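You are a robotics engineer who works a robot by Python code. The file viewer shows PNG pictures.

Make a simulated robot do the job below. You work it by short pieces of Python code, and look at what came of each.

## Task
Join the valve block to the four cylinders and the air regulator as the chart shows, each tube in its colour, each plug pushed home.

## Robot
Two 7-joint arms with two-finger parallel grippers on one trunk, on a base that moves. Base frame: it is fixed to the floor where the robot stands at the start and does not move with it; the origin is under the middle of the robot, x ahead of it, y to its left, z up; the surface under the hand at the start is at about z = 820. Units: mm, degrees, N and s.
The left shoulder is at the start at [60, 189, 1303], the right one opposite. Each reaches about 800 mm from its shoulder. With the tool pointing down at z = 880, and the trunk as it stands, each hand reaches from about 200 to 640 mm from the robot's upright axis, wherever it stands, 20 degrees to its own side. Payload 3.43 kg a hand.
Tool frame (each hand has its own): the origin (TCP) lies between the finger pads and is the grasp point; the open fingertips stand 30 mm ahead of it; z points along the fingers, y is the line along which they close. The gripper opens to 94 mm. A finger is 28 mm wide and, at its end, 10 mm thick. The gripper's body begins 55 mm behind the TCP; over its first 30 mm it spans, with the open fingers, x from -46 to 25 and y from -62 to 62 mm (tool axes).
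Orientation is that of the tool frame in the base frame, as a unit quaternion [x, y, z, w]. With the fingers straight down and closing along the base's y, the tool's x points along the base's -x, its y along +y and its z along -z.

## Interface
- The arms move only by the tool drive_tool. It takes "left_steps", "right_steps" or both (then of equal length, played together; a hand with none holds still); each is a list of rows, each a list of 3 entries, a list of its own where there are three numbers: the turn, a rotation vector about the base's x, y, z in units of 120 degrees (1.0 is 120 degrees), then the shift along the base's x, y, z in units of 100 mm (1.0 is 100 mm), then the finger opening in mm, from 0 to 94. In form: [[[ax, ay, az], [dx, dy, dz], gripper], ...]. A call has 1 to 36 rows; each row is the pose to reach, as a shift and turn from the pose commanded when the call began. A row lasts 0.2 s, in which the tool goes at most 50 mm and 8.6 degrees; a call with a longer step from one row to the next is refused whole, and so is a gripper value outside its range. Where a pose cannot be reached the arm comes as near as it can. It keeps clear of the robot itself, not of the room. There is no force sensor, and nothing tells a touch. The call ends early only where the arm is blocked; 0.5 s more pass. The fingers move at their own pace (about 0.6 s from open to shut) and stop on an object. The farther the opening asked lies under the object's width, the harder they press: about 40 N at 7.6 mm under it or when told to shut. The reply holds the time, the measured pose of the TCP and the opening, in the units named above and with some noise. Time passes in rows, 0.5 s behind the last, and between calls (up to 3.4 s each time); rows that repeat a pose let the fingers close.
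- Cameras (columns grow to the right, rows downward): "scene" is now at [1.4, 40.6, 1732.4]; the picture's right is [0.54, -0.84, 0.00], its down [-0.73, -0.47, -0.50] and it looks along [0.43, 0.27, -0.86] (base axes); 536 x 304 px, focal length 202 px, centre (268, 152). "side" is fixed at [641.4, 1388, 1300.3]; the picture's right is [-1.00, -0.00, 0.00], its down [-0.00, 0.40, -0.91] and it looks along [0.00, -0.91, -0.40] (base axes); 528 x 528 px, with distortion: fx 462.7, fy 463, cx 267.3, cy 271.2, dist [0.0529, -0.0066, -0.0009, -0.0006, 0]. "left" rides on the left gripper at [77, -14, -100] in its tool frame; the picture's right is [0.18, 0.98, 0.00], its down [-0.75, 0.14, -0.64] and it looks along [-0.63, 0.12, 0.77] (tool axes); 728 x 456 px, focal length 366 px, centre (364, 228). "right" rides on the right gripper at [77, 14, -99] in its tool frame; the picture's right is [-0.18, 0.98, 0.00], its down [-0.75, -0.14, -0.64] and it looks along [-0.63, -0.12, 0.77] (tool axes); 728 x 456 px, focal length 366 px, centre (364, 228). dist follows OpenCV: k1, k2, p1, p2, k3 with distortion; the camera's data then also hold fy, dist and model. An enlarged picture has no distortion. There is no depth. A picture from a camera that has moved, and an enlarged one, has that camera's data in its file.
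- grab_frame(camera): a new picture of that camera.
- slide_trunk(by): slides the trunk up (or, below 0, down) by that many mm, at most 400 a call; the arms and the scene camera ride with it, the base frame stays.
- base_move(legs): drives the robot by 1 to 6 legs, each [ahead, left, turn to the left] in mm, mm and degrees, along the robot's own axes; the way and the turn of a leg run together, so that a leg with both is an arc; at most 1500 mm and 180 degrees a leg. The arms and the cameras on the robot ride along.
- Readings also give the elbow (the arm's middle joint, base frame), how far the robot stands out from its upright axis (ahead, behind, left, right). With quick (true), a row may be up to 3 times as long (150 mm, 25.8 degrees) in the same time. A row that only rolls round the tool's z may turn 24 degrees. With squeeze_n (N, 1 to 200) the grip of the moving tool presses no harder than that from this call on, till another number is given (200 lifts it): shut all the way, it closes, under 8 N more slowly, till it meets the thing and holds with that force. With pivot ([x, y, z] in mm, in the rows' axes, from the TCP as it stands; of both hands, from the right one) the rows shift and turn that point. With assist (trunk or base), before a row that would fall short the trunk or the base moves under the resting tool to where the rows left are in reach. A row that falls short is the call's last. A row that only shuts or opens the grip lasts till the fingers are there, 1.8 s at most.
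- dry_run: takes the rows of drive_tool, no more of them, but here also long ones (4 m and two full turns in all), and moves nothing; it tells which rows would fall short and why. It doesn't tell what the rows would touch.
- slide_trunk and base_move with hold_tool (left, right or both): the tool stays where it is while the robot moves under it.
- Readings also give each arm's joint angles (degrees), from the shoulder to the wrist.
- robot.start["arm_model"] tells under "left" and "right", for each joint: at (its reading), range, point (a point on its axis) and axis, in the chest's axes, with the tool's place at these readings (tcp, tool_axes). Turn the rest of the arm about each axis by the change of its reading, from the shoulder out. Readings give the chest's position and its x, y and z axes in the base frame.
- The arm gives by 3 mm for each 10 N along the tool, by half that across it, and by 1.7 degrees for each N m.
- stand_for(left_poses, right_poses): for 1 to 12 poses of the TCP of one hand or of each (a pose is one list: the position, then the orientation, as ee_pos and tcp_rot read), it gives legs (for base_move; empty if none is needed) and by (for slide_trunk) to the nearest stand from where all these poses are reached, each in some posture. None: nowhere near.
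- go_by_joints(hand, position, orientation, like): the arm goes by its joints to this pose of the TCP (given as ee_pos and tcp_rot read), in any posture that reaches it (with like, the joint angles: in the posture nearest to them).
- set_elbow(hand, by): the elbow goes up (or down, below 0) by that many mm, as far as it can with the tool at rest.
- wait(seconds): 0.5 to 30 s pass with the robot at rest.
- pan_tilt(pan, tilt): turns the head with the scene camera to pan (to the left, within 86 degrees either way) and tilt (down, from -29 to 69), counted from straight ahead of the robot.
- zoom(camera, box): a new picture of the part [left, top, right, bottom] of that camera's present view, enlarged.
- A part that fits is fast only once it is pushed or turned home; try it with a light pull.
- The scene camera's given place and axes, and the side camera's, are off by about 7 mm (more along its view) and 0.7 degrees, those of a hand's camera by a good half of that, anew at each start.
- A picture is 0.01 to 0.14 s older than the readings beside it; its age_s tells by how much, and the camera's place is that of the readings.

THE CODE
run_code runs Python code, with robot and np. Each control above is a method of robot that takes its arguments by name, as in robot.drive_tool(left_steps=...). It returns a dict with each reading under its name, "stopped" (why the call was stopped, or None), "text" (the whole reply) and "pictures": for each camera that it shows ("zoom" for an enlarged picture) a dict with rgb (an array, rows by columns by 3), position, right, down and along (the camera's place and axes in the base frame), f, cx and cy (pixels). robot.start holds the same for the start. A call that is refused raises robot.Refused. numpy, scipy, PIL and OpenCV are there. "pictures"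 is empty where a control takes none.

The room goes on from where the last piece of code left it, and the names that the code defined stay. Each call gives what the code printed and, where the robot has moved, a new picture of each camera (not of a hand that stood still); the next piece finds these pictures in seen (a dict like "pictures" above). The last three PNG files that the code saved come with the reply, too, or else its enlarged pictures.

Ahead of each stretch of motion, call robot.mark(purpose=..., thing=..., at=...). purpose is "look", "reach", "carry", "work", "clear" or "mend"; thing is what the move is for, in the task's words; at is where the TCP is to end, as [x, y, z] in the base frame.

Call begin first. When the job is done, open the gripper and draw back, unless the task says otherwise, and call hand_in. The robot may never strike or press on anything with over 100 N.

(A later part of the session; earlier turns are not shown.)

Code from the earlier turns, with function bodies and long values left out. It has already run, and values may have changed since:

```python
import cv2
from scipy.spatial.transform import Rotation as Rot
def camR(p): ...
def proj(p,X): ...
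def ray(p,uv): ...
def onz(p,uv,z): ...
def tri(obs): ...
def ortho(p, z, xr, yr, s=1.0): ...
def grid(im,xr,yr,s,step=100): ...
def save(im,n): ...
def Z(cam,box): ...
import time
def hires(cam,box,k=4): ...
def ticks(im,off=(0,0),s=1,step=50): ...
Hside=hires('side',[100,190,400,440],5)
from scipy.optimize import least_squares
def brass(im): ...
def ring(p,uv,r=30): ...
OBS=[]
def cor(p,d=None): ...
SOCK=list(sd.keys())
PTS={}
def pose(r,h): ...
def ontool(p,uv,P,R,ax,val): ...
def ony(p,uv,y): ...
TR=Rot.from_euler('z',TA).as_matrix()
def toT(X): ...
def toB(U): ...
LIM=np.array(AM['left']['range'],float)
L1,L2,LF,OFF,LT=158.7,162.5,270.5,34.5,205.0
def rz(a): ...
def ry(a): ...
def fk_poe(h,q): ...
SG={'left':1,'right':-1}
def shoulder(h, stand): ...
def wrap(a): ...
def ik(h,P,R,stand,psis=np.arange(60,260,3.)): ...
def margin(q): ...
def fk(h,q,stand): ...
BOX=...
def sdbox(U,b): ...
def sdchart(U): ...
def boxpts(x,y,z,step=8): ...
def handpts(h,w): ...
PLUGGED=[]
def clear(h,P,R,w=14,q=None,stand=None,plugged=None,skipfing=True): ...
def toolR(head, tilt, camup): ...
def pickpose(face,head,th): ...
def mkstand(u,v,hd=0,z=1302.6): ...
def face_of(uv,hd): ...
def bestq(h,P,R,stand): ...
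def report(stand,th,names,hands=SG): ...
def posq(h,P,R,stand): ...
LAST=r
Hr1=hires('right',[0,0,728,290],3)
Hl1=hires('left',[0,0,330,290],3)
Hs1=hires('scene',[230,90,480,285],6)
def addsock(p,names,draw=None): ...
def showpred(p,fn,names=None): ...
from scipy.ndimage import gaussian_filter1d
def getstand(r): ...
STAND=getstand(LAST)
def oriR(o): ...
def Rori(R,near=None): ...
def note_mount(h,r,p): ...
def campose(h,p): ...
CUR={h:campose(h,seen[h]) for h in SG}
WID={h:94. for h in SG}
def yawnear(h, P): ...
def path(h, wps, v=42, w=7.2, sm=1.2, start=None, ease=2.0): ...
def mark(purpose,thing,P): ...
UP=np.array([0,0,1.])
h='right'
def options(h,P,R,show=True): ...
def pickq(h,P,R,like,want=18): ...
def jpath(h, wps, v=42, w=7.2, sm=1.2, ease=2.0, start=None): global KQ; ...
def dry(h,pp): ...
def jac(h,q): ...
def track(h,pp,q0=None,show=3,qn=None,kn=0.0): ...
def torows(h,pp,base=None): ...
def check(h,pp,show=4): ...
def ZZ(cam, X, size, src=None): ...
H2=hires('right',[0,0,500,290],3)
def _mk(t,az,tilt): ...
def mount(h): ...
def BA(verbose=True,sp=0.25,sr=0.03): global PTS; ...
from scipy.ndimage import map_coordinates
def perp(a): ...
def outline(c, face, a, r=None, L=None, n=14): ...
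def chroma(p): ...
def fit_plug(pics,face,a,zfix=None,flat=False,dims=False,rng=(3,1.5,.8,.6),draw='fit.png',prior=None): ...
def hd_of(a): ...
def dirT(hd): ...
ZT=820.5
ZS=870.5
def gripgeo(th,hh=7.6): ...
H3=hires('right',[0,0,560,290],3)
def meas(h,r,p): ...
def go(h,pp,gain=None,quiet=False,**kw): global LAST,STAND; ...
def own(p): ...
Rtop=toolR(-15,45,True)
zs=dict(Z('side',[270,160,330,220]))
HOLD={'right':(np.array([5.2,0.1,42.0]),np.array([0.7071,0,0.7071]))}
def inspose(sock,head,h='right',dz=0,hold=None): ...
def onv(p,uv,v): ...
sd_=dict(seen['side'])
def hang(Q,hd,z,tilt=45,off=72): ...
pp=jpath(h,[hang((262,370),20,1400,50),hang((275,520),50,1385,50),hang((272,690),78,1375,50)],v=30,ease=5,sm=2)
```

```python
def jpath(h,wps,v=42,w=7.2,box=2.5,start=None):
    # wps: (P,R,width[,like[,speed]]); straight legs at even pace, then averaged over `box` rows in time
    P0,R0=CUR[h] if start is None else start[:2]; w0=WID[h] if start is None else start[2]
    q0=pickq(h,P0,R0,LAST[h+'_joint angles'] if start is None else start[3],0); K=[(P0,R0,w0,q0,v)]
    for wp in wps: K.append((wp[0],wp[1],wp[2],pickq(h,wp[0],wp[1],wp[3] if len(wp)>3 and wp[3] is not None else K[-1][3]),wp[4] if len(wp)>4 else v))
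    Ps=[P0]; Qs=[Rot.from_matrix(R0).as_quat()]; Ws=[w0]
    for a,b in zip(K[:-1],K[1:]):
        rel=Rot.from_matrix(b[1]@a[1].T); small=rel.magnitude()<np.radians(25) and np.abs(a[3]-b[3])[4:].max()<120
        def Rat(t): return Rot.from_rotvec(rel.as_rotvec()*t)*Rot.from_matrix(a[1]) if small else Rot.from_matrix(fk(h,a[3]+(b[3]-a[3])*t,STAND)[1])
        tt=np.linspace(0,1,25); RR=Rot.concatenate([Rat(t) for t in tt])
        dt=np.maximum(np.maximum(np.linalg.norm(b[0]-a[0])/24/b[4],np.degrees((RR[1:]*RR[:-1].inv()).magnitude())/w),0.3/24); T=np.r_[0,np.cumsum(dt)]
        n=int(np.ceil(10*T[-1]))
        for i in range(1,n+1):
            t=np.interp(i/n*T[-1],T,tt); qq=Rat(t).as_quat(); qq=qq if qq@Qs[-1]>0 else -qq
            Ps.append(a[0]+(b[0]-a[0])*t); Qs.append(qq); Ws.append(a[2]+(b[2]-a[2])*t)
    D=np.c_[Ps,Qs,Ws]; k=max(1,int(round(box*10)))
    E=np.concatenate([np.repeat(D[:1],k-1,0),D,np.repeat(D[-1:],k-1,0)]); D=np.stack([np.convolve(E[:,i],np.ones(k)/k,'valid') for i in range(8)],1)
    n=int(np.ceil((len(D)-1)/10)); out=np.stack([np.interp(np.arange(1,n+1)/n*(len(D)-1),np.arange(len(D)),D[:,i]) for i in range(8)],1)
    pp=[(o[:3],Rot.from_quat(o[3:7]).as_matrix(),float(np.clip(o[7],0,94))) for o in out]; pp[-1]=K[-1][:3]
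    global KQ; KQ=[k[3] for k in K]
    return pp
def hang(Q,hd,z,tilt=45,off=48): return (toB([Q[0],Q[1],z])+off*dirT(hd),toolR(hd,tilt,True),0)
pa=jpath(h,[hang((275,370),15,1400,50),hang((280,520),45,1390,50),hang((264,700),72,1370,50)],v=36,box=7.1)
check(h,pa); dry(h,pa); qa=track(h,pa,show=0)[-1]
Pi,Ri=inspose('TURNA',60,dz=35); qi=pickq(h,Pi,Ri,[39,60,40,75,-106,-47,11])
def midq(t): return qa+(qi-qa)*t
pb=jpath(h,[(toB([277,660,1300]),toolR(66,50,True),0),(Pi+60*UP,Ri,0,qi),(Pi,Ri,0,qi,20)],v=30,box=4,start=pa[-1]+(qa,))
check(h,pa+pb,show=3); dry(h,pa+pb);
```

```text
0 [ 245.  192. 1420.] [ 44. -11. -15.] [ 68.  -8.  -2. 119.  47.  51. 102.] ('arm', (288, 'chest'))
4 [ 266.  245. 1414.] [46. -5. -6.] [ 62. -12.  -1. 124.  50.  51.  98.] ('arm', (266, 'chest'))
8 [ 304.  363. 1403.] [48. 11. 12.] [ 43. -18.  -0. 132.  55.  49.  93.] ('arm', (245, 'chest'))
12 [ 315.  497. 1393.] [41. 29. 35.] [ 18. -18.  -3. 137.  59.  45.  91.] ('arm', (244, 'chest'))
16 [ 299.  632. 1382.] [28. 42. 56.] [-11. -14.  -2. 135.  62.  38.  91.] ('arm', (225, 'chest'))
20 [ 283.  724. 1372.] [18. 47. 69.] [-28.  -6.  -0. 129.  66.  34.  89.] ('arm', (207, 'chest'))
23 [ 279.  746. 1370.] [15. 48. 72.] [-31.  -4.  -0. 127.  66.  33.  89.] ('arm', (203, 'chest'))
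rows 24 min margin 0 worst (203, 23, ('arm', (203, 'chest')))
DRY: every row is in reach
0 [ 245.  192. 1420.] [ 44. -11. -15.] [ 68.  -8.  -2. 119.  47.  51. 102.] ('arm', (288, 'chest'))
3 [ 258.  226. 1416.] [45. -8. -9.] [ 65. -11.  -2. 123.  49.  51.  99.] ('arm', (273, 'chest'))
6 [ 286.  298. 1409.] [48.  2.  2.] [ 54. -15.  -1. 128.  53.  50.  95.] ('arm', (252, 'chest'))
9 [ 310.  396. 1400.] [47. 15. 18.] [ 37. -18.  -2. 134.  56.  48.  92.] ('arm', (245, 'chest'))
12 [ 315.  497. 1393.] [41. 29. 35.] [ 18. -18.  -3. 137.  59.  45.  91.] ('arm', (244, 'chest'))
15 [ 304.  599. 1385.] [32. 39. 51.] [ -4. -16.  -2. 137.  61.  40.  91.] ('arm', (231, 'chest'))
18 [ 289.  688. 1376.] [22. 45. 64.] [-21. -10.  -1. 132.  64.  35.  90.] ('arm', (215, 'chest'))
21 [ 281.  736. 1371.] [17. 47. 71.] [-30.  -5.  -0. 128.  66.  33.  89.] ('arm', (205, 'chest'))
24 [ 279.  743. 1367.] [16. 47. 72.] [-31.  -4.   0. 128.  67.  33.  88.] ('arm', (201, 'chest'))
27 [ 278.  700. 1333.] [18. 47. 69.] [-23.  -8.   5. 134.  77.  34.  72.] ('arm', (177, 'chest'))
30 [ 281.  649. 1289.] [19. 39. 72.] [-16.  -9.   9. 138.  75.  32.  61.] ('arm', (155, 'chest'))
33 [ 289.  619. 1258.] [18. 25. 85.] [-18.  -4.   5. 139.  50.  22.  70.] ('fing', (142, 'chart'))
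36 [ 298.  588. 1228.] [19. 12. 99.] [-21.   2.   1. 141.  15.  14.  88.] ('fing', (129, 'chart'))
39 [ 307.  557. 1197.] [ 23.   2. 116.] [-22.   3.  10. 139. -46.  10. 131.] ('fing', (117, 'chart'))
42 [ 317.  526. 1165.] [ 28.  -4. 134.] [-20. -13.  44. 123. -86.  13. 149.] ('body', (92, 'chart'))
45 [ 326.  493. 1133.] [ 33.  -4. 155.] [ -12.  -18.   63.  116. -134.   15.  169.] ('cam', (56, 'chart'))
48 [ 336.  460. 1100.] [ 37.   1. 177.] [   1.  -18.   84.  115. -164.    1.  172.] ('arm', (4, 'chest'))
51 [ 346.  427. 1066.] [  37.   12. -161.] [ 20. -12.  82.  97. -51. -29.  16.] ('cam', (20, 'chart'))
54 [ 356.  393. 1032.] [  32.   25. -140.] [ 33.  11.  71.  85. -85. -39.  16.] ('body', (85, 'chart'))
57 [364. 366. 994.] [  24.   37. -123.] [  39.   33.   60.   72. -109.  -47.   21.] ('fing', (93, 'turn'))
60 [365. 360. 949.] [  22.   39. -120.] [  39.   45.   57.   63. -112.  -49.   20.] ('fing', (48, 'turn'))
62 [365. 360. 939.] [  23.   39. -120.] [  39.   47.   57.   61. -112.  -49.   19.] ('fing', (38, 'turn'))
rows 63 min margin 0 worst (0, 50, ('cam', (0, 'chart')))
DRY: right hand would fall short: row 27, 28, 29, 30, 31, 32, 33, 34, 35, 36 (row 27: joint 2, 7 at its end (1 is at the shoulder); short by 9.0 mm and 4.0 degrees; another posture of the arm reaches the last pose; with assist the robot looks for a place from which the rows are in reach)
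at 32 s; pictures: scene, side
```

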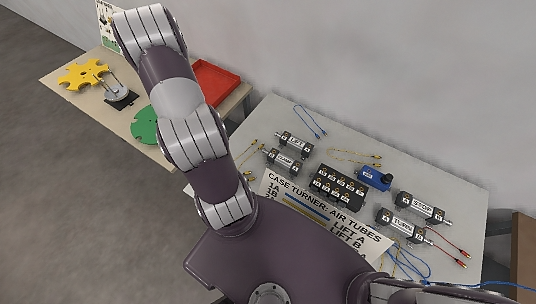

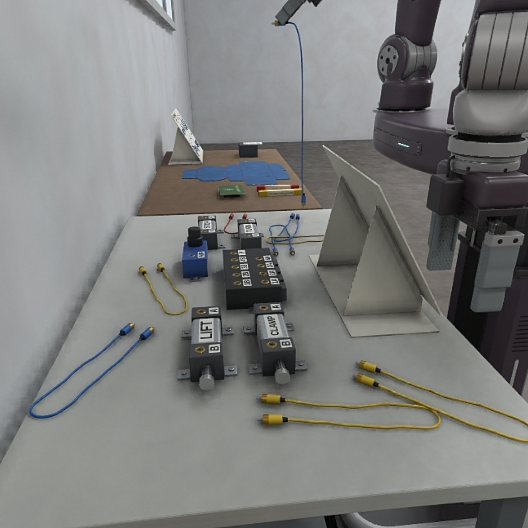

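```python
def vrz(a):
    c,s=np.cos(a),np.sin(a); M=np.zeros(a.shape+(3,3)); M[...,0,0]=c;M[...,0,1]=-s;M[...,1,0]=s;M[...,1,1]=c;M[...,2,2]=1; return M
def vry(a):
    c,s=np.cos(a),np.sin(a); M=np.zeros(a.shape+(3,3)); M[...,0,0]=c;M[...,0,2]=s;M[...,2,0]=-s;M[...,2,2]=c;M[...,1,1]=1; return M
def vfk(h,Q):
    s=SG[h]; q=np.radians(Q); R=vrz(np.radians(STAND[2])+s*q[:,0]); S=shoulder(h,STAND)
    p3=S+R@vry(q[:,1])@np.array([0,0,L1]); p4=p3+R@vry(q[:,1]+q[:,2])@np.array([34.6,0,158.8]); R4=R@vry(q[:,1]+q[:,2]+q[:,3]); W=p4+R4@np.array([-34.8,0,270.3])
    Rt=R4@vrz(-s*q[:,4])@vry(q[:,5])@vrz(-s*q[:,6]); return W+LT*Rt[:,:,2],Rt,p4+R4@np.array([-34.8,0,86]),W
def spheres(h):
    s=SG[h]; return np.array([[0,0,16,21],[0,0,-15,27],[0,0,-45,30],[0,30,-78,36],[0,-30,-78,36],[-30,0,-78,27],[0,0,-125,42],[0,0,-165,42],[0,0,-205,46],[81,-14*s,-112,27],[55,-10*s,-128,14]],float)
TUBEZ=[None]
def sdall(U,soft=True):
    sh=U.shape[:-1]; U=U.reshape(-1,3); d=np.minimum(sdchart(U),U[:,2]-ZT)
    for k,b in BOX.items():
        if 'foot' not in k and k!='standbase': d=np.minimum(d,sdbox(U,b))
    for k in PLUGGED:
        c=toT(PTS[k]); d=np.minimum(d,sdbox(U,(c[0]-7,c[0]+7,c[1]-7,c[1]+7,ZS,ZS+(75 if soft else 40))))
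    return d.reshape(sh)
def vclear(h,Q):
    P,R,F,W=vfk(h,Q); sp=spheres(h); X=P[:,None]+np.einsum('nij,kj->nki',R,sp[:,:3]); rad=sp[:,3]
    A=np.stack([W+(F-W)*t for t in (.3,.6,1.)],1); X=np.concatenate([X,A],1); rad=np.r_[rad,45,48,55]
    d=sdall(toT(X))-rad
    C=(X-[STAND[0],STAND[1],STAND[3]])@rz(np.radians(STAND[2])); C=C.reshape(-1,3)
    ds=np.minimum(sdbox(C,(-150,150,-260,260,-185,-100)),sdbox(C,(-120,90,-100,100,-100,520))).reshape(d.shape)-rad
    o='left' if h=='right' else 'right'; Po,Ro,Fo,Wo=vfk(o,np.array([LAST[o+'_joint angles']])); so=spheres(o)
    Xo=np.concatenate([Po+so[:,:3]@Ro[0].T,np.linspace(Wo[0],Fo[0],3)]); ro=np.r_[so[:,3],46,48,55]
    do=(np.linalg.norm(X[:,:,None]-Xo,axis=-1)-ro).min(-1)-rad
    return np.minimum(np.minimum(d,ds),do-15)
def plan(h,goal,like,via=(),start=None,N=16,gap=35,mg=14,wpos=0.05,init=None,verbose=True,wrot=1.0):
    # goal (P,R); via: TCP points the hand should pass near; returns knots in joint space
    P0,R0=CUR[h] if start is None else start[:2]; q0=pickq(h,P0,R0,LAST[h+'_joint angles'] if start is None else start[3],0)
    q1=pickq(h,goal[0],goal[1],like); ks=[q0]+([np.array(x,float) for x in init] if init else [])+[q1]
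    t=np.linspace(0,1,N+1); Q0=np.stack([np.interp(t,np.linspace(0,1,len(ks)),np.array(ks)[:,i]) for i in range(7)],1)
    poly=np.array([P0]+list(via)+[goal[0]]); sl=np.r_[0,np.cumsum(np.linalg.norm(np.diff(poly,axis=0),axis=1)+1e-6)]
    ref=np.stack([np.interp(t*sl[-1],sl,poly[:,i]) for i in range(3)],1)
    c0=vclear(h,q0[None])[0]; c1=vclear(h,q1[None])[0]
    want=np.minimum(gap,np.minimum(c0[None]+t[:,None]*N*25,c1[None]+(1-t[:,None])*N*25))
    mw=np.minimum(mg,np.minimum(margin(q0)+t*N*3,max(margin(q1),3)+(1-t)*N*3))[:,None]
    def res(v):
        Q=np.vstack([q0,v.reshape(N,7)]); P,R,F,W=vfk(h,Q); dR=Rot.from_matrix(R[1:]@R[:-1].transpose(0,2,1)).as_rotvec(degrees=True)
        Qm=(Q[1:]+Q[:-1])/2; sing=np.hypot(np.sin(np.radians(Qm[:,5]))*2.2,np.sin(np.radians(Qm[:,4]))*0.9)
        per=np.c_[np.diff(Q,axis=0)*0.35,dR*0.5*wrot,np.diff(P,axis=0)*0.04,((P-ref)*wpos)[1:],np.maximum(0,mw-np.minimum(Q-LIM[:,0],LIM[:,1]-Q))[1:]*1.5,np.maximum(0,want-vclear(h,Q))[1:]*0.6,np.maximum(0,0.75-sing)*60]
        end=np.r_[(P[-1]-goal[0])*5,Rot.from_matrix(R[-1]@goal[1].T).as_rotvec(degrees=True)*15]
        res.m=per.shape[1]
        return np.r_[per.ravel(),end,(np.diff(Q,2,axis=0)*0.8).ravel()]
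    v0=Q0[1:].ravel(); r0=res(v0); m=res.m; from scipy.sparse import lil_matrix
    Sp=lil_matrix((len(r0),N*7),dtype=int)
    for i in range(N): Sp[i*m:(i+1)*m,max(0,i-1)*7:(i+1)*7]=1
    Sp[N*m:N*m+6,-7:]=1
    for i in range(N-1): Sp[N*m+6+7*i:N*m+13+7*i,max(0,i-1)*7:(i+2)*7]=1
    from scipy.optimize._numdiff import approx_derivative,group_columns
    grp=group_columns(Sp)
    s=least_squares(res,v0,jac=lambda v:approx_derivative(res,v,method='2-point',abs_step=1e-3,sparsity=(Sp,grp)).toarray(),max_nfev=60,ftol=1e-4)
    Q=np.vstack([q0,s.x.reshape(N,7)])
    if verbose: print('plan cost',round(s.cost),'end q',Q[-1].round(),'margin',margin(Q[1:]).min().round(),'clear',vclear(h,Q)[1:-1].min().round())
    plan.cost=s.cost
    return Q
from scipy.interpolate import CubicSpline
def knots(h,Q,goal,w0,w1,v=None,n=4):
    cs=CubicSpline(np.arange(len(Q)),Q); t=np.linspace(0,len(Q)-1,(len(Q)-1)*n+1)[1:]; P,R,_,_=vfk(h,cs(t)); u=t/t[-1]
    dP=goal[0]-P[-1]; dR=Rot.from_matrix(goal[1]@R[-1].T).as_rotvec()
    return [(P[i]+dP*u[i],Rot.from_rotvec(dR*u[i]).as_matrix()@R[i],w0+(w1-w0)*min(1,u[i]*1.3))+((v,) if v else ()) for i in range(len(t))]
def timed(h,pts,v=44,w=7.8,box=2.5,start=None):
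    # pts: (P,R,width[,speed]) near each other in turn; gives rows at even pace, averaged over `box` rows
    P0,R0=CUR[h] if start is None else start[:2]; w0=WID[h] if start is None else start[2]
    K=[(P0,R0,w0)]+list(pts); T=[0]; D=[]; last=None
    for i,k in enumerate(K):
        qq=Rot.from_matrix(k[1]).as_quat(); qq=qq if last is None or qq@last>0 else -qq; last=qq; D.append(np.r_[k[0],qq,k[2]])
        if i: T.append(T[-1]+max(np.linalg.norm(k[0]-K[i-1][0])/(k[3] if len(k)>3 else v),np.degrees(Rot.from_matrix(k[1]@K[i-1][1].T).magnitude())/w,1e-3))
    D=np.array(D); n=max(2,int(np.ceil(T[-1]*10))); D=np.stack([np.interp(np.linspace(0,T[-1],n+1),T,D[:,i]) for i in range(8)],1); k=max(1,int(round(box*10)))
    E=np.concatenate([np.repeat(D[:1],k-1,0),D,np.repeat(D[-1:],k-1,0)]); D=np.stack([np.convolve(E[:,i],np.ones(k)/k,'valid') for i in range(8)],1)
    n=int(np.ceil((len(D)-1)/10)); out=np.stack([np.interp(np.arange(1,n+1)/n*(len(D)-1),np.arange(len(D)),D[:,i]) for i in range(8)],1)
    pp=[(o[:3],Rot.from_quat(o[3:7]).as_matrix(),float(np.clip(o[7],0,94))) for o in out]; pp[-1]=K[-1][:3]
    return pp
t=time.time()
Pi,Ri=inspose('TURNA',60,dz=35)
for init in (None,[[-25,0,10,135,-80,35,50]],[[-20,0,20,130,70,-35,50]]):
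    Q=plan(h,(Pi+40*UP,Ri),[39,60,40,75,-106,-47,11],via=[toB([285,650,1290]),toB([320,520,1160])],start=pa[-1]+(qa,),init=init,wpos=0.1)
    pb=timed(h,knots(h,Q,(Pi+40*UP,Ri),0,0)+[(Pi,Ri,0,20)],v=32,start=pa[-1])
    print(time.time()-t,len(pb)); qs=track(h,pb,q0=qa,show=0); print(qs[-1].round(),margin(qs).min().round(),vclear(h,qs)[:-4].min().round()); dry(h,pa+pb)
    print(np.c_[toT(vfk(h,Q)[0]),Q][::2].round())
```

```text
plan cost 602 end q [  39.   61.   13.  100. -105.  -46.    8.] margin 14.0 clear 31.0
0.5583040714263916 30
[  39.   73.    3.  101. -102.  -46.    4.] 12.0 15.0
DRY: every row is in reach
[[ 279.  746. 1370.  -31.   -5.    1.  127.   66.   33.   89.]
 [ 291.  697. 1313.  -26.    1.    1.  125.   44.   36.   81.]
 [ 291.  644. 1273.  -25.    2.    2.  127.   22.   35.   74.]
 [ 301.  591. 1229.  -24.    5.    4.  130.   -0.   29.   68.]
 [ 317.  538. 1182.  -19.   10.    8.  133.  -24.   20.   61.]
 [ 334.  489. 1131.   -7.   18.   11.  133.  -48.    6.   52.]
 [ 350.  450. 1078.    9.   29.   14.  128.  -69.  -11.   39.]
 [ 365.  407. 1027.   25.   43.   15.  116.  -87.  -29.   24.]
 [ 365.  360.  979.   39.   61.   13.  100. -105.  -46.    8.]]
plan cost 602 end q [  39.   61.   13.  100. -105.  -46.    8.] margin 14.0 clear 31.0
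12.475155115127563 30
[  39.   73.    4.  101. -102.  -46.    4.] 12.0 15.0
DRY: every row is in reach
[[ 279.  746. 1370.  -31.   -5.    1.  127.   66.   33.   89.]
 [ 291.  697. 1313.  -26.    1.    1.  125.   44.   36.   81.]
 [ 291.  644. 1273.  -25.    2.    2.  127.   22.   35.   74.]
 [ 301.  591. 1229.  -24.    5.    4.  130.   -1.   29.   68.]
 [ 317.  538. 1182.  -19.   10.    8.  133.  -24.   19.   61.]
 [ 334.  489. 1131.   -7.   18.   11.  133.  -48.    6.   52.]
 [ 350.  450. 1078.    9.   29.   14.  128.  -69.  -11.   39.]
 [ 365.  407. 1027.   25.   43.   15.  116.  -87.  -29.   24.]
 [ 365.  360.  979.   39.   61.   13.  100. -105.  -46.    8.]]
plan cost 715 end q [  39.   56.   21.   95. -106.  -47.   10.] margin 13.0 clear 30.0
17.166252374649048 30
[  39.   57.   35.   80. -107.  -47.   11.] 12.0 15.0
DRY: every row is in reach
[[ 279.  746. 1370.  -31.   -5.    1.  127.   66.   33.   89.]
 [ 308.  701. 1298.  -28.   -2.    7.  128.   62.   24.   71.]
 [ 315.  653. 1251.  -28.   -4.   14.  132.   56.    8.   56.]
 [ 326.  600. 1209.  -27.   -4.   23.  134.   45.   -8.   46.]
 [ 335.  547. 1168.  -18.   -1.   30.  134.   21.  -18.   39.]
 [ 343.  500. 1126.   -4.    7.   32.  132.  -10.  -24.   32.]
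 [ 372.  454. 1090.   13.   21.   30.  124.  -43.  -31.   25.]
 [ 369.  411. 1030.   28.   38.   27.  112.  -75.  -38.   17.]
 [ 365.  360.  979.   39.   56.   21.   95. -106.  -47.   10.]]
at 38 s; pictures: scene, side
```

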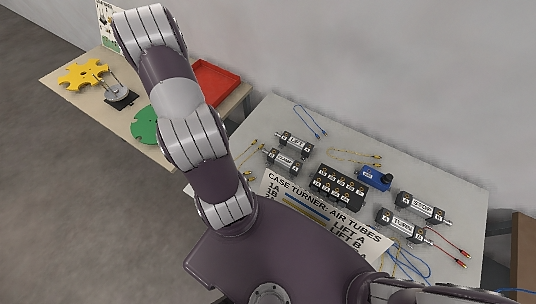

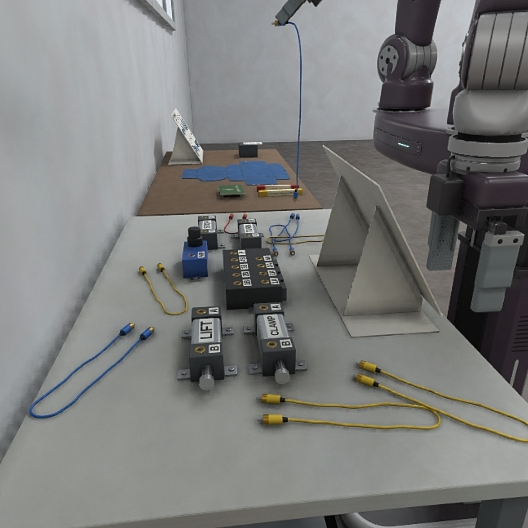

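```python
mark('carry','blue tube',pa[-1][0])
r=go(h,pa)
zs=dict(Z('side',[240,220,360,340])); zs['cam']='side'
```

```text
t 43.8 at [ 279.2  746.4 1369.5] err [ 0.7  1.3 -1. ] [0.03, -0.13, -0.14] grip 11.8 q [-31.  -6.   4. 126.  67.  33.  88.] chest z 1302.6 []
at 44 s; pictures: scene, right, side, 189_zoom.png
```

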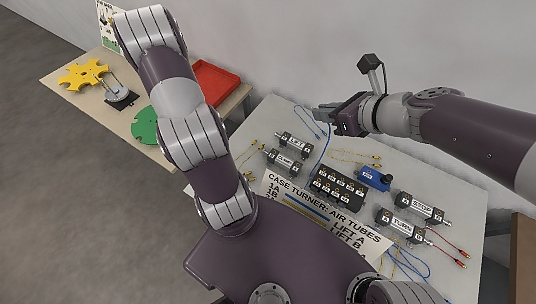

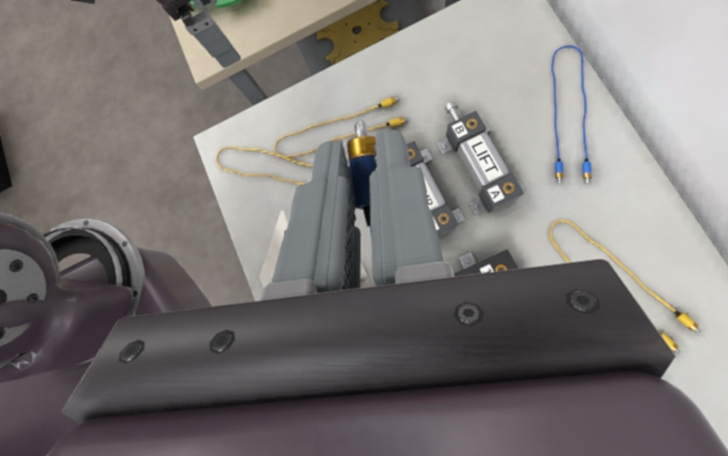

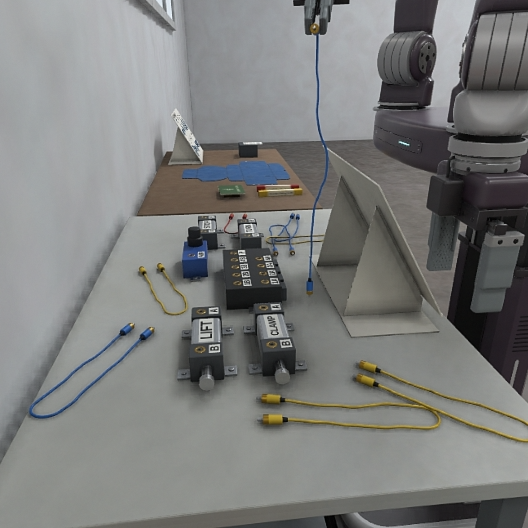

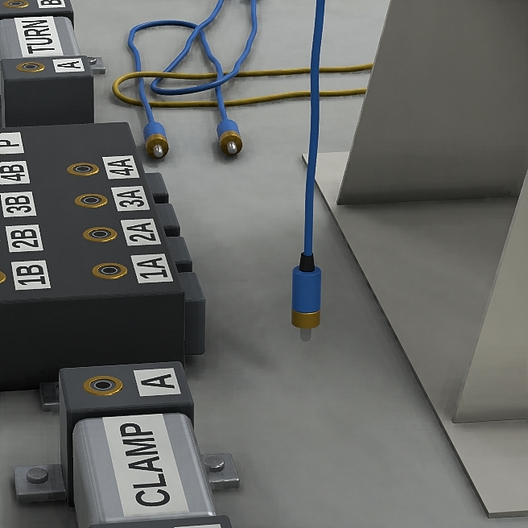

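```python
print(onv(zs,(305,341),700))
Pi,Ri=inspose('TURNA',60,dz=32)
Q=plan(h,(Pi+40*UP,Ri),[39,60,40,75,-106,-47,11],via=[toB([275,690,1310]),toB([275,600,1230]),toB([310,490,1120])],wpos=0.12)
pb=timed(h,knots(h,Q,(Pi+40*UP,Ri),0,0)+[(Pi,Ri,0,18)],v=32,box=3)
check(h,pb,show=0); d=dry(h,pb)
if 'every row' in d['text']:
    mark('carry','blue tube plug to TURN A',Pi)
    r=go(h,pb)
    zh=ZZ(h,PTS['TURNA']+22*UP,90); zsd=ZZ('side',PTS['TURNA']+20*UP,100); zsc=ZZ('scene',PTS['TURNA']+20*UP,100)
```

```text
[266.  700.  832.5]
plan cost 610 end q [  39.   60.   15.   98. -105.  -46.    9.] margin 14.0 clear 31.0
rows 31 min margin 13 worst (35, 30, ('fing', (35, 'turn')))
DRY: every row is in reach
t 50.8 at [366.2 359.2 935.1] err [ 1.7 -1.6 -1.6] [-0.35, 0.22, -0.15] grip 12.4 q [  39.   71.    9.   96. -102.  -45.    5.] chest z 1303.3 []
at 51 s; pictures: scene, right, side, 195_zoom.png, 197_zoom.png, 199_zoom.png
```

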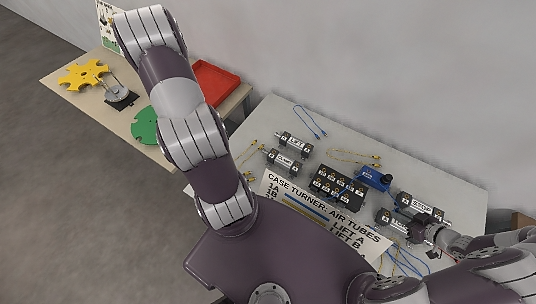

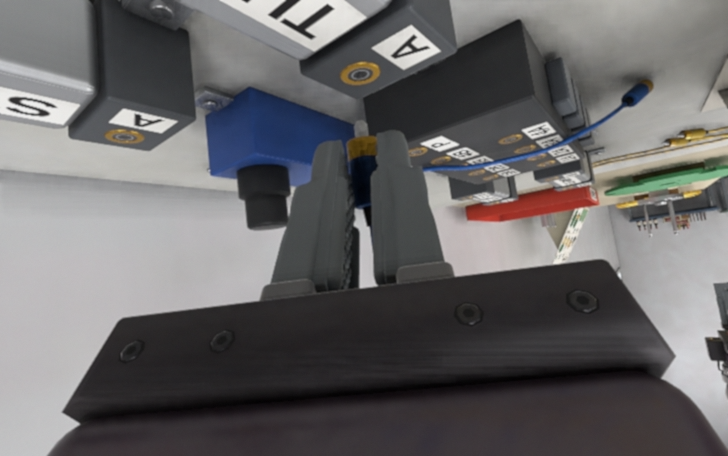

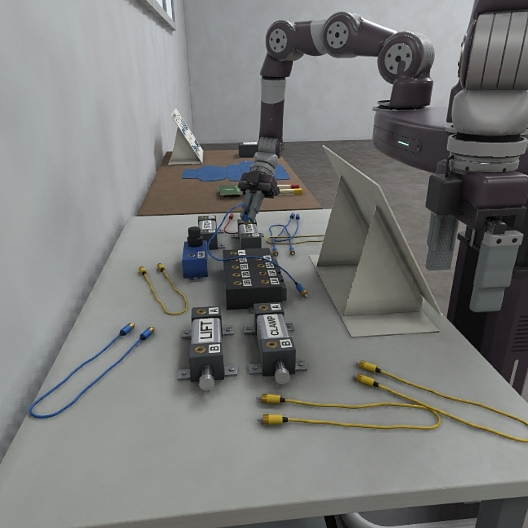

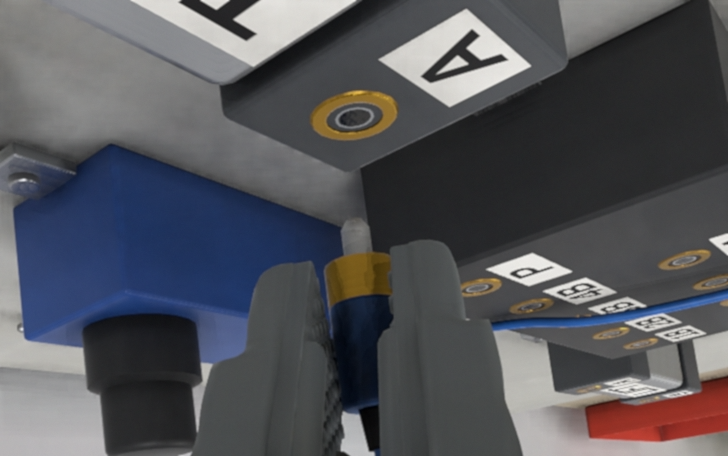

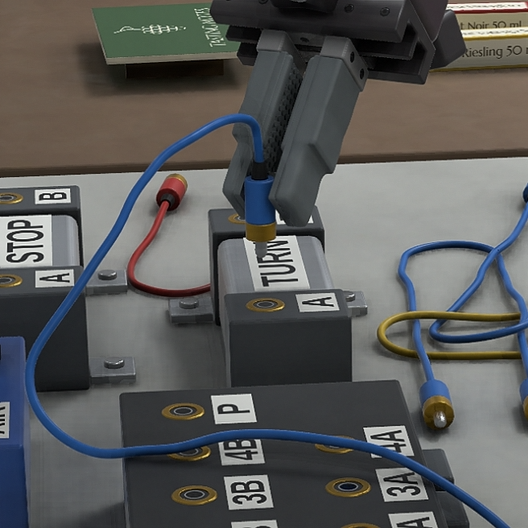

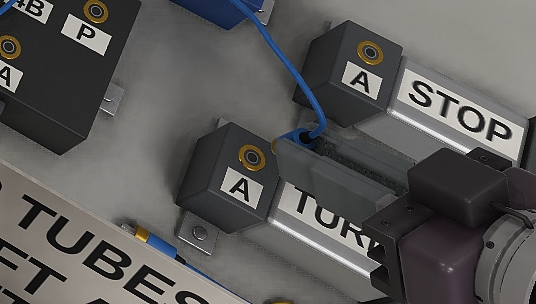

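```python
H4=own(hires('right',[80,30,600,200],3))
addsock(H4,['TURNA','STOPA'])
OBS.append((H3,'B4b',np.array([1447.,626]),2.0))
showpred(H4,'p1.png',SOCK)
```

```text
TURNA [ 9.7 -1.1] 17.7 | STOPA [11.8 -0.8] 20.9 |
at 51 s; pictures: p1.png
```

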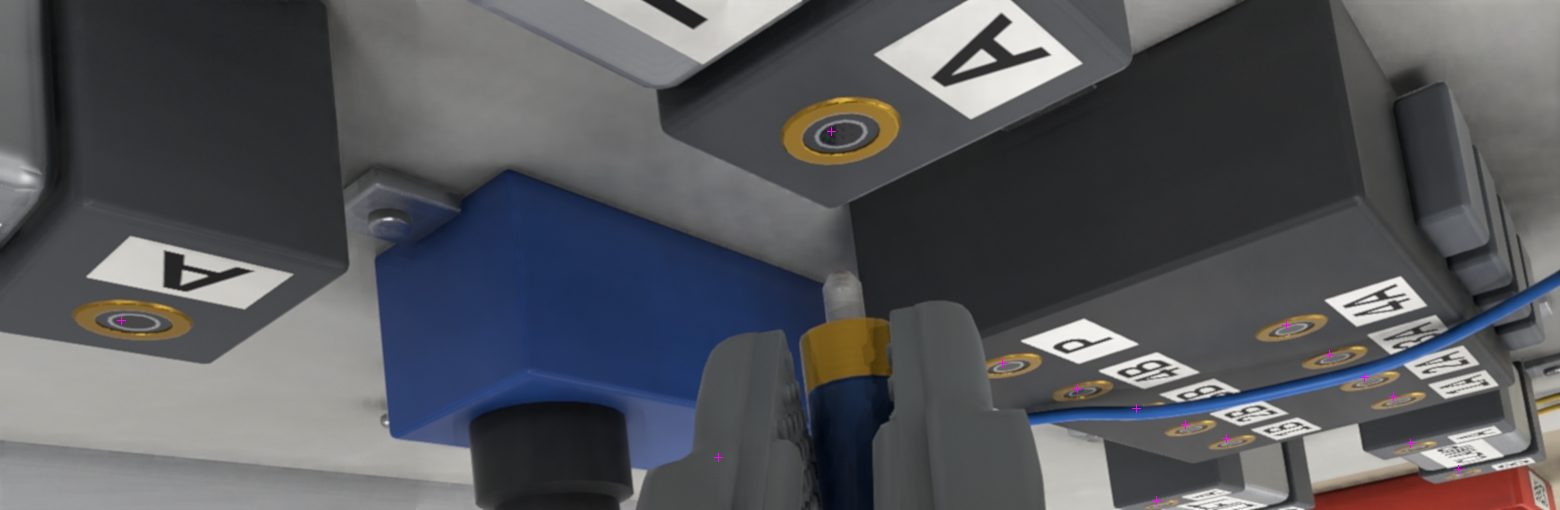

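```python
RO=8.7
def ringfit(p,n,c=None,search=5):
    c=cor(p) if c is None else c; X=PTS[n]; sc=c['f']/((X-c['position'])@c['along']); th=np.radians(np.arange(0,360,10)); e=np.stack([np.cos(th),np.sin(th),0*th],1)
    uv0=proj(c,X); H_,W_=p['rgb'].shape[:2]
    if not(0<uv0[0]<W_ and 0<uv0[1]<H_) or sc<0: return None
    if '_br' not in p:
        im=cv2.GaussianBlur(p['rgb'].astype(np.float32),(0,0),0.7); p['_br']=np.clip(np.minimum(im[...,0],im[...,1]*1.6)-im[...,2]-8,0,None)/(im.max(2)*0.5+60)
    B=p['_br']; g=np.arange(-search*sc,search*sc+.1,max(1,sc/4)); S=np.stack(np.meshgrid(g,g),-1).reshape(-1,2)
    def samp(r): q=proj(c,X+r*e)[None]+S[:,None]; return map_coordinates(B,[q[...,1],q[...,0]],order=1).mean(1)
    score=samp(7.2)-0.5*samp(3.5)-0.7*samp(10.8); sh=S[score.argmax()].copy(); scl=1.0
    if score.max()<0.08: return None
    o=proj(c,X+RO*e); nn=np.roll(o,-1,0)-np.roll(o,1,0); nn=nn[:,::-1]*[1,-1]; nn/=np.linalg.norm(nn,axis=1)[:,None]; nn*=np.sign(((o-uv0)*nn).sum(1))[:,None]
    for rg in (1.2,0.7):
        pos=uv0+sh+(o-uv0)*scl; t=np.arange(-rg*sc-1.5,rg*sc+1.5,.2); pts=pos[:,None]+t[None,:,None]*nn[:,None]
        gr=-gaussian_filter1d(map_coordinates(B,[pts[...,1],pts[...,0]],order=1),3,axis=1,order=1); k=gr.argmax(1); gm=gr.max(1)
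        ok=(gm>0.35*np.percentile(gm,75))&(k>1)&(k<len(t)-2); E=pts[np.arange(len(k)),k]
        if ok.sum()<10: return None
        s=least_squares(lambda v:np.r_[((E-(uv0+v[:2]+(o-uv0)*v[2]))*nn).sum(1)[ok]/0.5,(v[2]-1)/0.03],[*sh,scl],loss='cauchy'); sh,scl=s.x[:2],s.x[2]
    return uv0+sh,scl,int(ok.sum()),float(np.median(np.abs(s.fun))*.5),sh/sc
def rings(p,names=None,add=False,show=True,minok=27):
    out={}
    for n in (names or [s_ for s_ in SOCK if s_ not in PLUGGED]):
        x=ringfit(p,n)
        if x and x[2]>=minok and x[3]<0.7:
            out[n]=x
            if show: print(n,x[4].round(2).tolist(),round(x[1],3),x[2],round(x[3],2),end=' | ')
            if add: OBS[:]=[o for o in OBS if not(o[0] is p and o[1]==n)]; OBS.append((p,n,x[0],0.7))
    if show: print()
    return out
rings(H4,['TURNA','STOPA','P','4B','4A','3A','2B','1B','1A'],add=True,minok=24)
for p in (H2,Hr1,Hs1,Hside,Hl1): rings(p,[o[1] for o in OBS if o[0] is p and o[1] in SOCK],add=True,show=(p is H2 or p is Hl1))
s=BA(sp=0.7,sr=0.08)
for n in SOCK: print(n,toT(PTS[n]),end='; ')
```

```text
TURNA [1.53, 0.09] 1.034 36 0.66 | P [0.91, 0.86] 1.128 25 0.5 | 4B [1.68, 0.74] 1.011 36 0.42 | 4A [1.74, 0.71] 1.071 36 0.69 | 2B [3.08, 1.13] 1.21 31 0.37 | 1B [1.96, 1.36] 1.043 36 0.65 | 1A [1.69, 1.23] 1.03 36 0.6 | 
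TURNB [-0.05, -0.08] 1.022 36 0.37 | 
LIFTA [-0.09, 0.22] 1.029 36 0.37 | CLAMPA [-0.03, -0.16] 1.042 28 0.19 | CLAMPB [0.18, 0.19] 1.036 28 0.22 | 
cost 26.9 n 363 zs 870.76 +- 0.69 zb 828.6 +- 0.85 start shift [0.1 1. ] 0.05
scene [-0.34, -0.09, 0.16] [-2.4  5.3  8. ] [2.  2.4 1.7]
side [-0.18, 0.03, 0.35] [ 1.3 -2.3  2.6] [1.9 1.4 2.6]
left [0.33, 0.03, -0.05] [-1.2 -1.5 -0.6] [0.7 1.  2.2]
right [-0.06, -0.02, -0.09] [-0.3  2.  -1.3] [0.3 0.4 0.7]
  pose right [-0.06, 0.03, 0.05] [0.02, 0.54, -0.33]
  pose right [-0.01, 0.02, -0.02] [0.2, 0.36, 0.13]
  pose right [0.03, -0.06, -0.04] [-0.45, 0.05, -0.07]
  pose right [-0.0, -0.01, -0.0] [-0.4, 0.04, 0.13]
  pose left [0.03, 0.01, -0.0] [0.04, -0.3, -0.04]
STOPB [497.5 202.9 870.8]; STOPA [497.3 333.  870.7]; TURNB [377.6 252.8 870.8]; TURNA [377.4 382.8 870.8]; AIR [525.5 509.9 870.8]; P [421.9 509.6 870.8]; 4B [421.4 553.8 870.7]; 3B [421.5 597.8 870.8]; 2B [421.2 642.  870.8]; 1B [421.5 685.9 870.8]; 4A [361.4 553.8 870.7]; 3A [361.5 597.8 870.8]; 2A [361.5 641.8 870.8]; 1A [361.5 685.8 870.7]; LIFTA [497.4 803.  870.8]; LIFTB [497.5 933.2 870.8]; CLAMPA [377.5 803.  870.7]; CLAMPB [377.5 933.1 870.8];
at 51 s; pictures: none, as the robot has not moved
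```

```python
RO=9.0
def shifted(p,sock):
    x=ringfit(p,sock)
    if x is None or x[2]<16: print('no ring in',p['cam']); return None
    d=x[0]-proj(cor(p),PTS[sock]); q=dict(p); q['cx']=p['cx']+d[0]; q['cy']=p['cy']+d[1]; print(p['cam'],'ring off',x[4].round(2).tolist(),'scale',round(x[1],3),x[2],round(x[3],2)); return q
def handaligned(p,sock):
    # moves the hand picture's camera (not its direction) so that the ring sits where it is seen; gives the picture and the shift
    x=ringfit(p,sock); c=cor(p); o,d=ray(c,x[0]); t=(PTS[sock]-o)@d; sh=PTS[sock]-(o+t*d)
    q=dict(p); q['position']=np.array(p['position'])+sh; print('hand ring off',(sh@TR).round(2).tolist(),'scale',round(x[1],3),'range',round(t),x[2],round(x[3],2)); return q,sh
zh_=own(zh); qh,sh=handaligned(zh_,'TURNA'); qs_=shifted(zsd,'TURNA'); qc=shifted(zsc,'TURNA')
P,R=CUR[h]; f0=P+sh+R@HOLD[h][0]; a0=R@HOLD[h][1]
print('prior',(f0-PTS['TURNA'])@TR,(a0@TR).round(3).tolist())
for pics in ([qh,qs_,qc],[qh,qs_],[qh]):
    f,a,rl,qq=fit_plug(pics,f0,a0,rng=(2,1.2,.8,.6),draw='fit%d.png'%len(pics)); print((f-PTS['TURNA'])@TR,(a@TR).round(3).tolist(),qq,'in tool',(f-P-sh)@R,(a@R).round(3).tolist())
```

```text
hand ring off [0.44, -0.39, -0.15] scale 1.001 range 173 36 0.44
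side ring off [0.03, 0.04] scale 1.0 36 0.21
scene ring off [-0.97, -1.41] scale 0.995 36 0.11
prior [ 2.1 -1.6 30.7] [-0.002, -0.003, -1.0]
[ 1.7 -4.8 31.2] [0.037, -0.05, -0.998] (80, 0.4) in tool [ 7.  -1.1 39.6] [0.721, -0.057, 0.691]
[ 1.  -2.9 31.3] [-0.007, 0.012, -1.0] (54, 0.52) in tool [ 6.   0.5 40.4] [0.699, 0.011, 0.715]
[ 3.6  0.5 30.2] [0.069, 0.103, -0.992] (20, 0.23) in tool [ 3.7 -0.1 44.1] [0.611, -0.008, 0.791]
at 51 s; pictures: fit3.png, fit2.png, fit1.png
```

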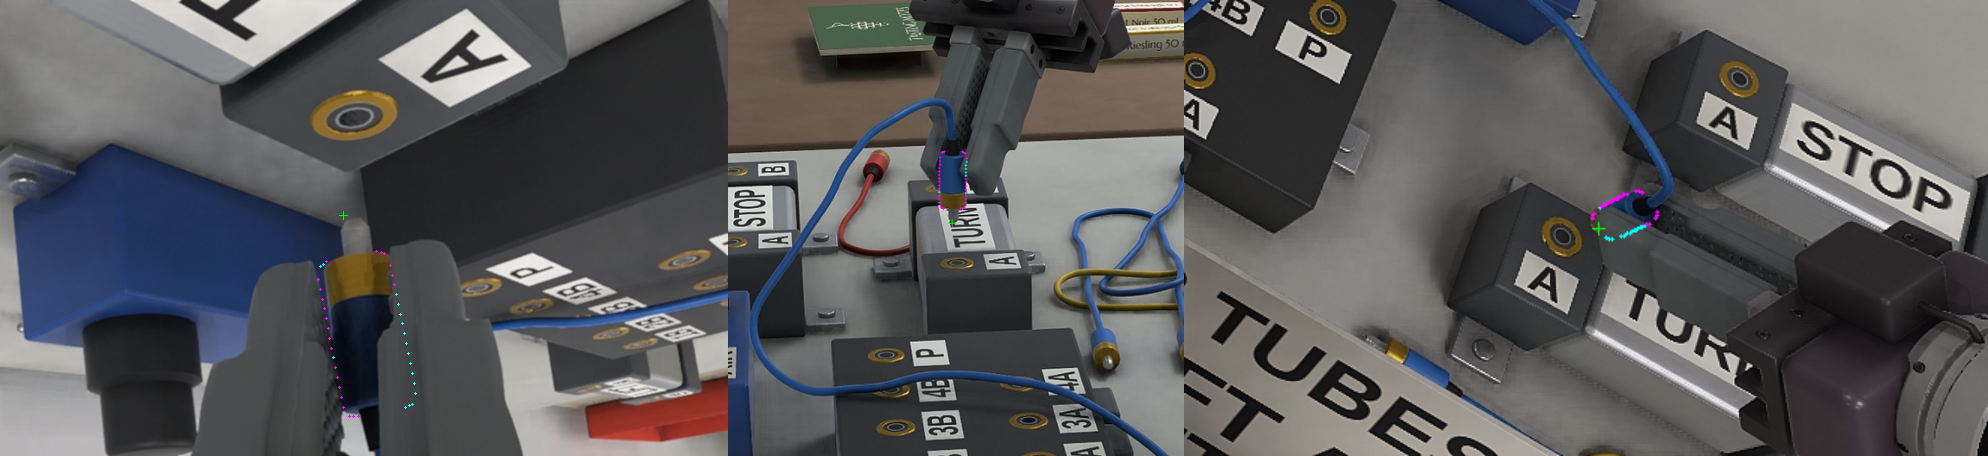

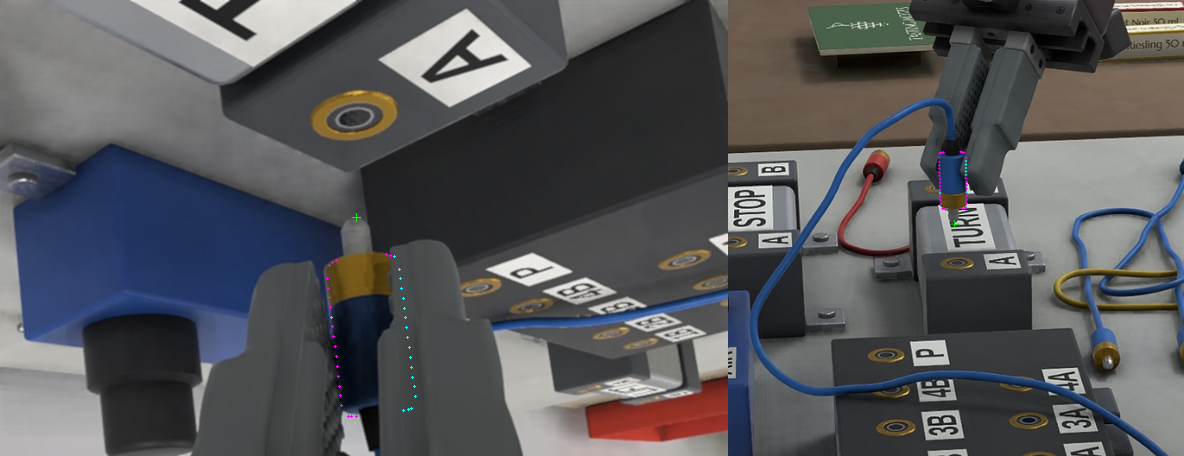

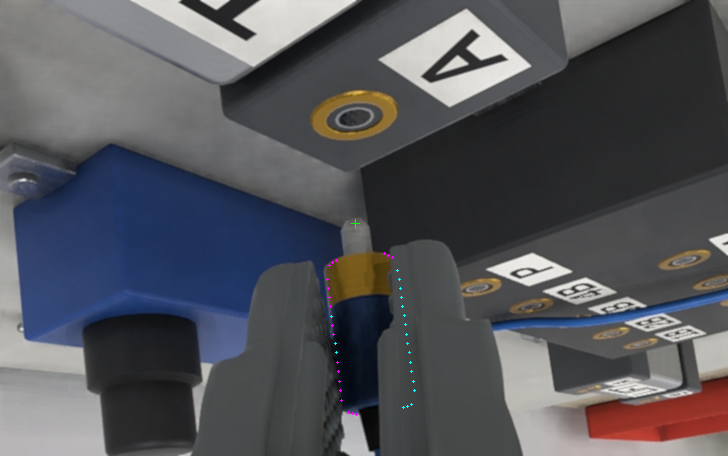

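```python
P,R=CUR[h]
off=TR@np.array([1.3,-2.5,31.1]); HOLD[h]=((PTS['TURNA']+off-P-sh)@R,np.array([0.705,0,0.709])); print(HOLD[h])
T=P-off+12*UP
pp=timed(h,[(T+8*UP,R,0),(T,R,0)],v=12,box=1.5)
mark('carry','blue tube plug to TURN A',T)
r=go(h,pp)
zh=own(ZZ(h,PTS['TURNA']+14*UP,60)); zsd=ZZ('side',PTS['TURNA']+20*UP,100)
qh,sh=handaligned(zh,'TURNA'); qs_=shifted(zsd,'TURNA')
P,R=CUR[h]; f0=P+sh+R@HOLD[h][0]; a0=R@HOLD[h][1]; print('prior',(f0-PTS['TURNA'])@TR)
f,a,rl,qq=fit_plug([qh,qs_],f0,a0,rng=(1.2,.8,.6)); print((f-PTS['TURNA'])@TR,(a@TR).round(3).tolist(),qq,'in tool',(f-P-sh)@R,(a@R).round(3).tolist())
```

```text
(array([ 5.8,  0.4, 40.8]), array([0.7, 0. , 0.7]))
t 52.7 at [364.9 362.  916.2] err [-0.3  1.1  1.1] [0.02, -0.22, -0.06] grip 12.4 q [  39.   74.   10.   94. -100.  -45.    3.] chest z 1303.3 []
hand ring off [-0.62, 1.56, 2.05] scale 1.004 range 164 36 0.63
side ring off [-0.05, -0.1] scale 1.002 36 0.22
prior [-1.1  2.2 14.5]
[-1.9  1.1 14.5] [-0.027, -0.031, -0.999] (53, 0.71) in tool [ 6.7  0.5 39.9] [0.733, 0.009, 0.68]
at 53 s; pictures: scene, right, side, fit.png
```

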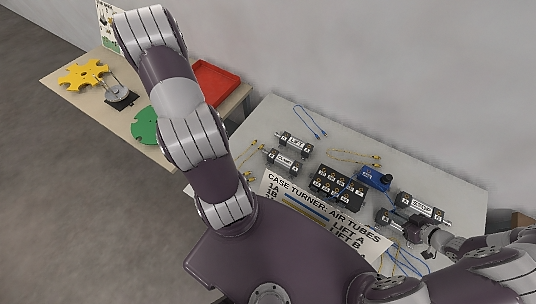

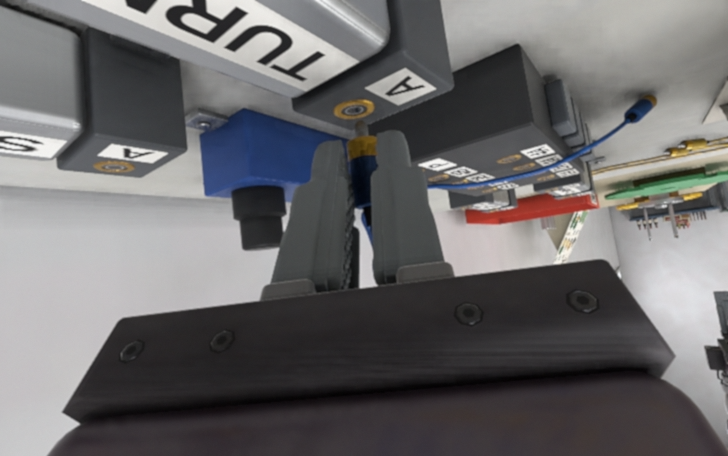

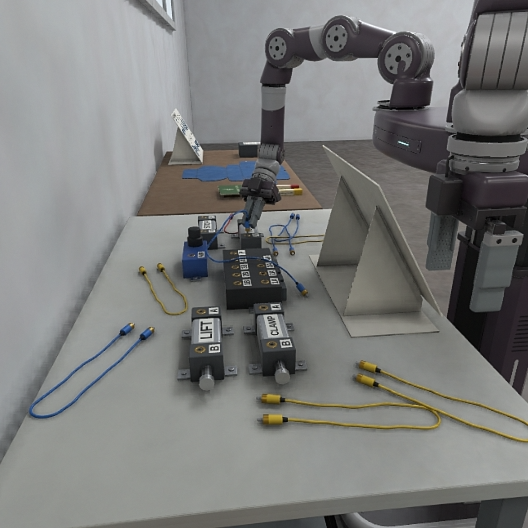

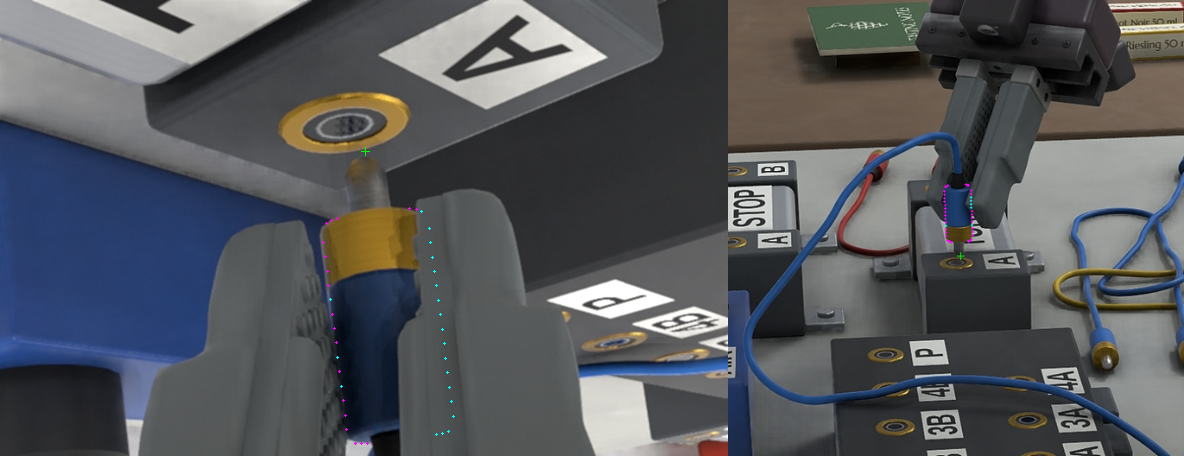

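```python
zh=own(ZZ(h,PTS['TURNA']+14*UP,60)); zsd=ZZ('side',PTS['TURNA']+20*UP,100)
qh,sh=handaligned(zh,'TURNA'); qs_=shifted(zsd,'TURNA')
P,R=CUR[h]; f0=P+sh+R@HOLD[h][0]; a0=R@HOLD[h][1]; print('prior',(f0-PTS['TURNA'])@TR)
f,a,rl,qq=fit_plug([qh,qs_],f0,a0,rng=(1.2,.8,.6),draw=None); print((f-PTS['TURNA'])@TR,(a@TR).round(3).tolist(),qq,'in tool',(f-P-sh)@R,(a@R).round(3).tolist())
print(r['text'])
save(np.concatenate([zh['rgb'],cv2.resize(zsd['rgb'][150:378,150:378],(456,456),interpolation=cv2.INTER_CUBIC)],1),'v.png')
```

```text
hand ring off [-0.58, 1.46, 1.91] scale 1.033 range 164 36 0.61
side ring off [-0.04, -0.1] scale 1.006 36 0.3
prior [-1.   2.1 14.4]
[-1.8  1.  14.4] [-0.021, -0.025, -0.999] (53, 0.93) in tool [ 6.7  0.5 39.9] [0.727, 0.008, 0.686]
time_s: 52.7
left_ee_pos: [425.9, 911.7, 1098.1]
left_tcp_rot: [-0.06, 0.998, -0.001, 0.0]
left_gripper_width: 94.3
left_joint angles: [59.0, 24.1, 23.4, 106.0, 0.0, 26.6, -59.0]
left_elbow: [361.6, 771.1, 1528.3]
right_ee_pos: [686.7, 153.5, 916.7]
right_tcp_rot: [-0.507, 0.773, 0.208, 0.32]
right_gripper_width: 12.4
right_joint angles: [38.8, 73.8, 9.9, 94.2, -100.3, -45.3, 2.7]
right_elbow: [591.7, 44.7, 1332.1]
right joints allow a turn about the tool's z of: [170.0, -180.0]
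trunk travel left (down, up): [-877.0, 113.0]
robot x, y, heading: [239.9, 394.0, 6.9]
stands out: [445.0, 257.0, 557.0, 475.0]
chest position: [243.1, 393.4, 1303.3]
chest axes: [[0.993, 0.1182, -0.0012], [-0.1182, 0.993, -0.0002], [0.0012, 0.0003, 1.0]]
head pan, tilt: [32.6, 59.6]
at 53 s; pictures: v.png
```

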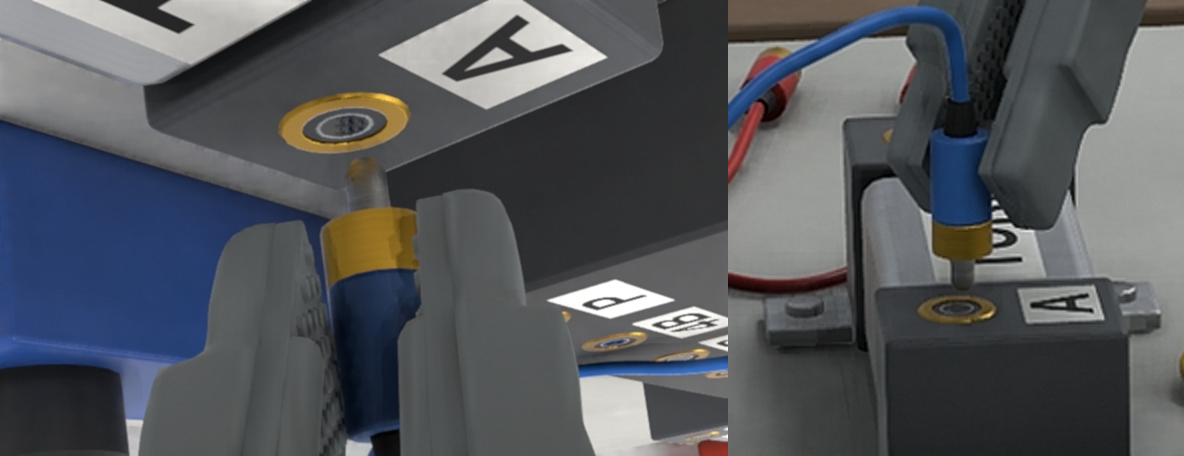

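```python
P,R=CUR[h]
off=TR@np.array([-1.45,1.6,14.4]); T=P-off   # pose at which the collar meets the ring
pp=[(T+13*UP,R,0),(T+11*UP,R,0),(T+7*UP,R,0),(T+3*UP,R,0),(T,R,0),(T-2.5*UP,R,0),(T-4*UP,R,0)]
mark('work','blue tube plug into TURN A',T)
r=go(h,pp,gain=0)
def look2(h,sock,fn='v.png',third='side'):
    zh=own(ZZ(h,PTS[sock]+14*UP,60)); zsd=ZZ(third,PTS[sock]+16*UP,50)
    c=proj(cor(zsd),PTS[sock]+16*UP); H_,W_=zsd['rgb'].shape[:2]; k=90 if third=='side' else 60; x=int(np.clip(c[0],k,W_-k)); y=int(np.clip(c[1],k,H_-k))
    save(np.concatenate([zh['rgb'],cv2.resize(zsd['rgb'][y-k:y+k,x-k:x+k],(456,456),interpolation=cv2.INTER_CUBIC)],1),fn); return zh,zsd
zh,zsd=look2(h,'TURNA')
```

```text
t 54.2 at [366.3 360.4 897.8] err [-0.4  0.6  4.6] [0.51, -0.4, 0.07] grip 12.4 q [  39.   77.    9.   91. -101.  -46.    4.] chest z 1304.9 []
at 54 s; pictures: scene, right, side, v.png
```

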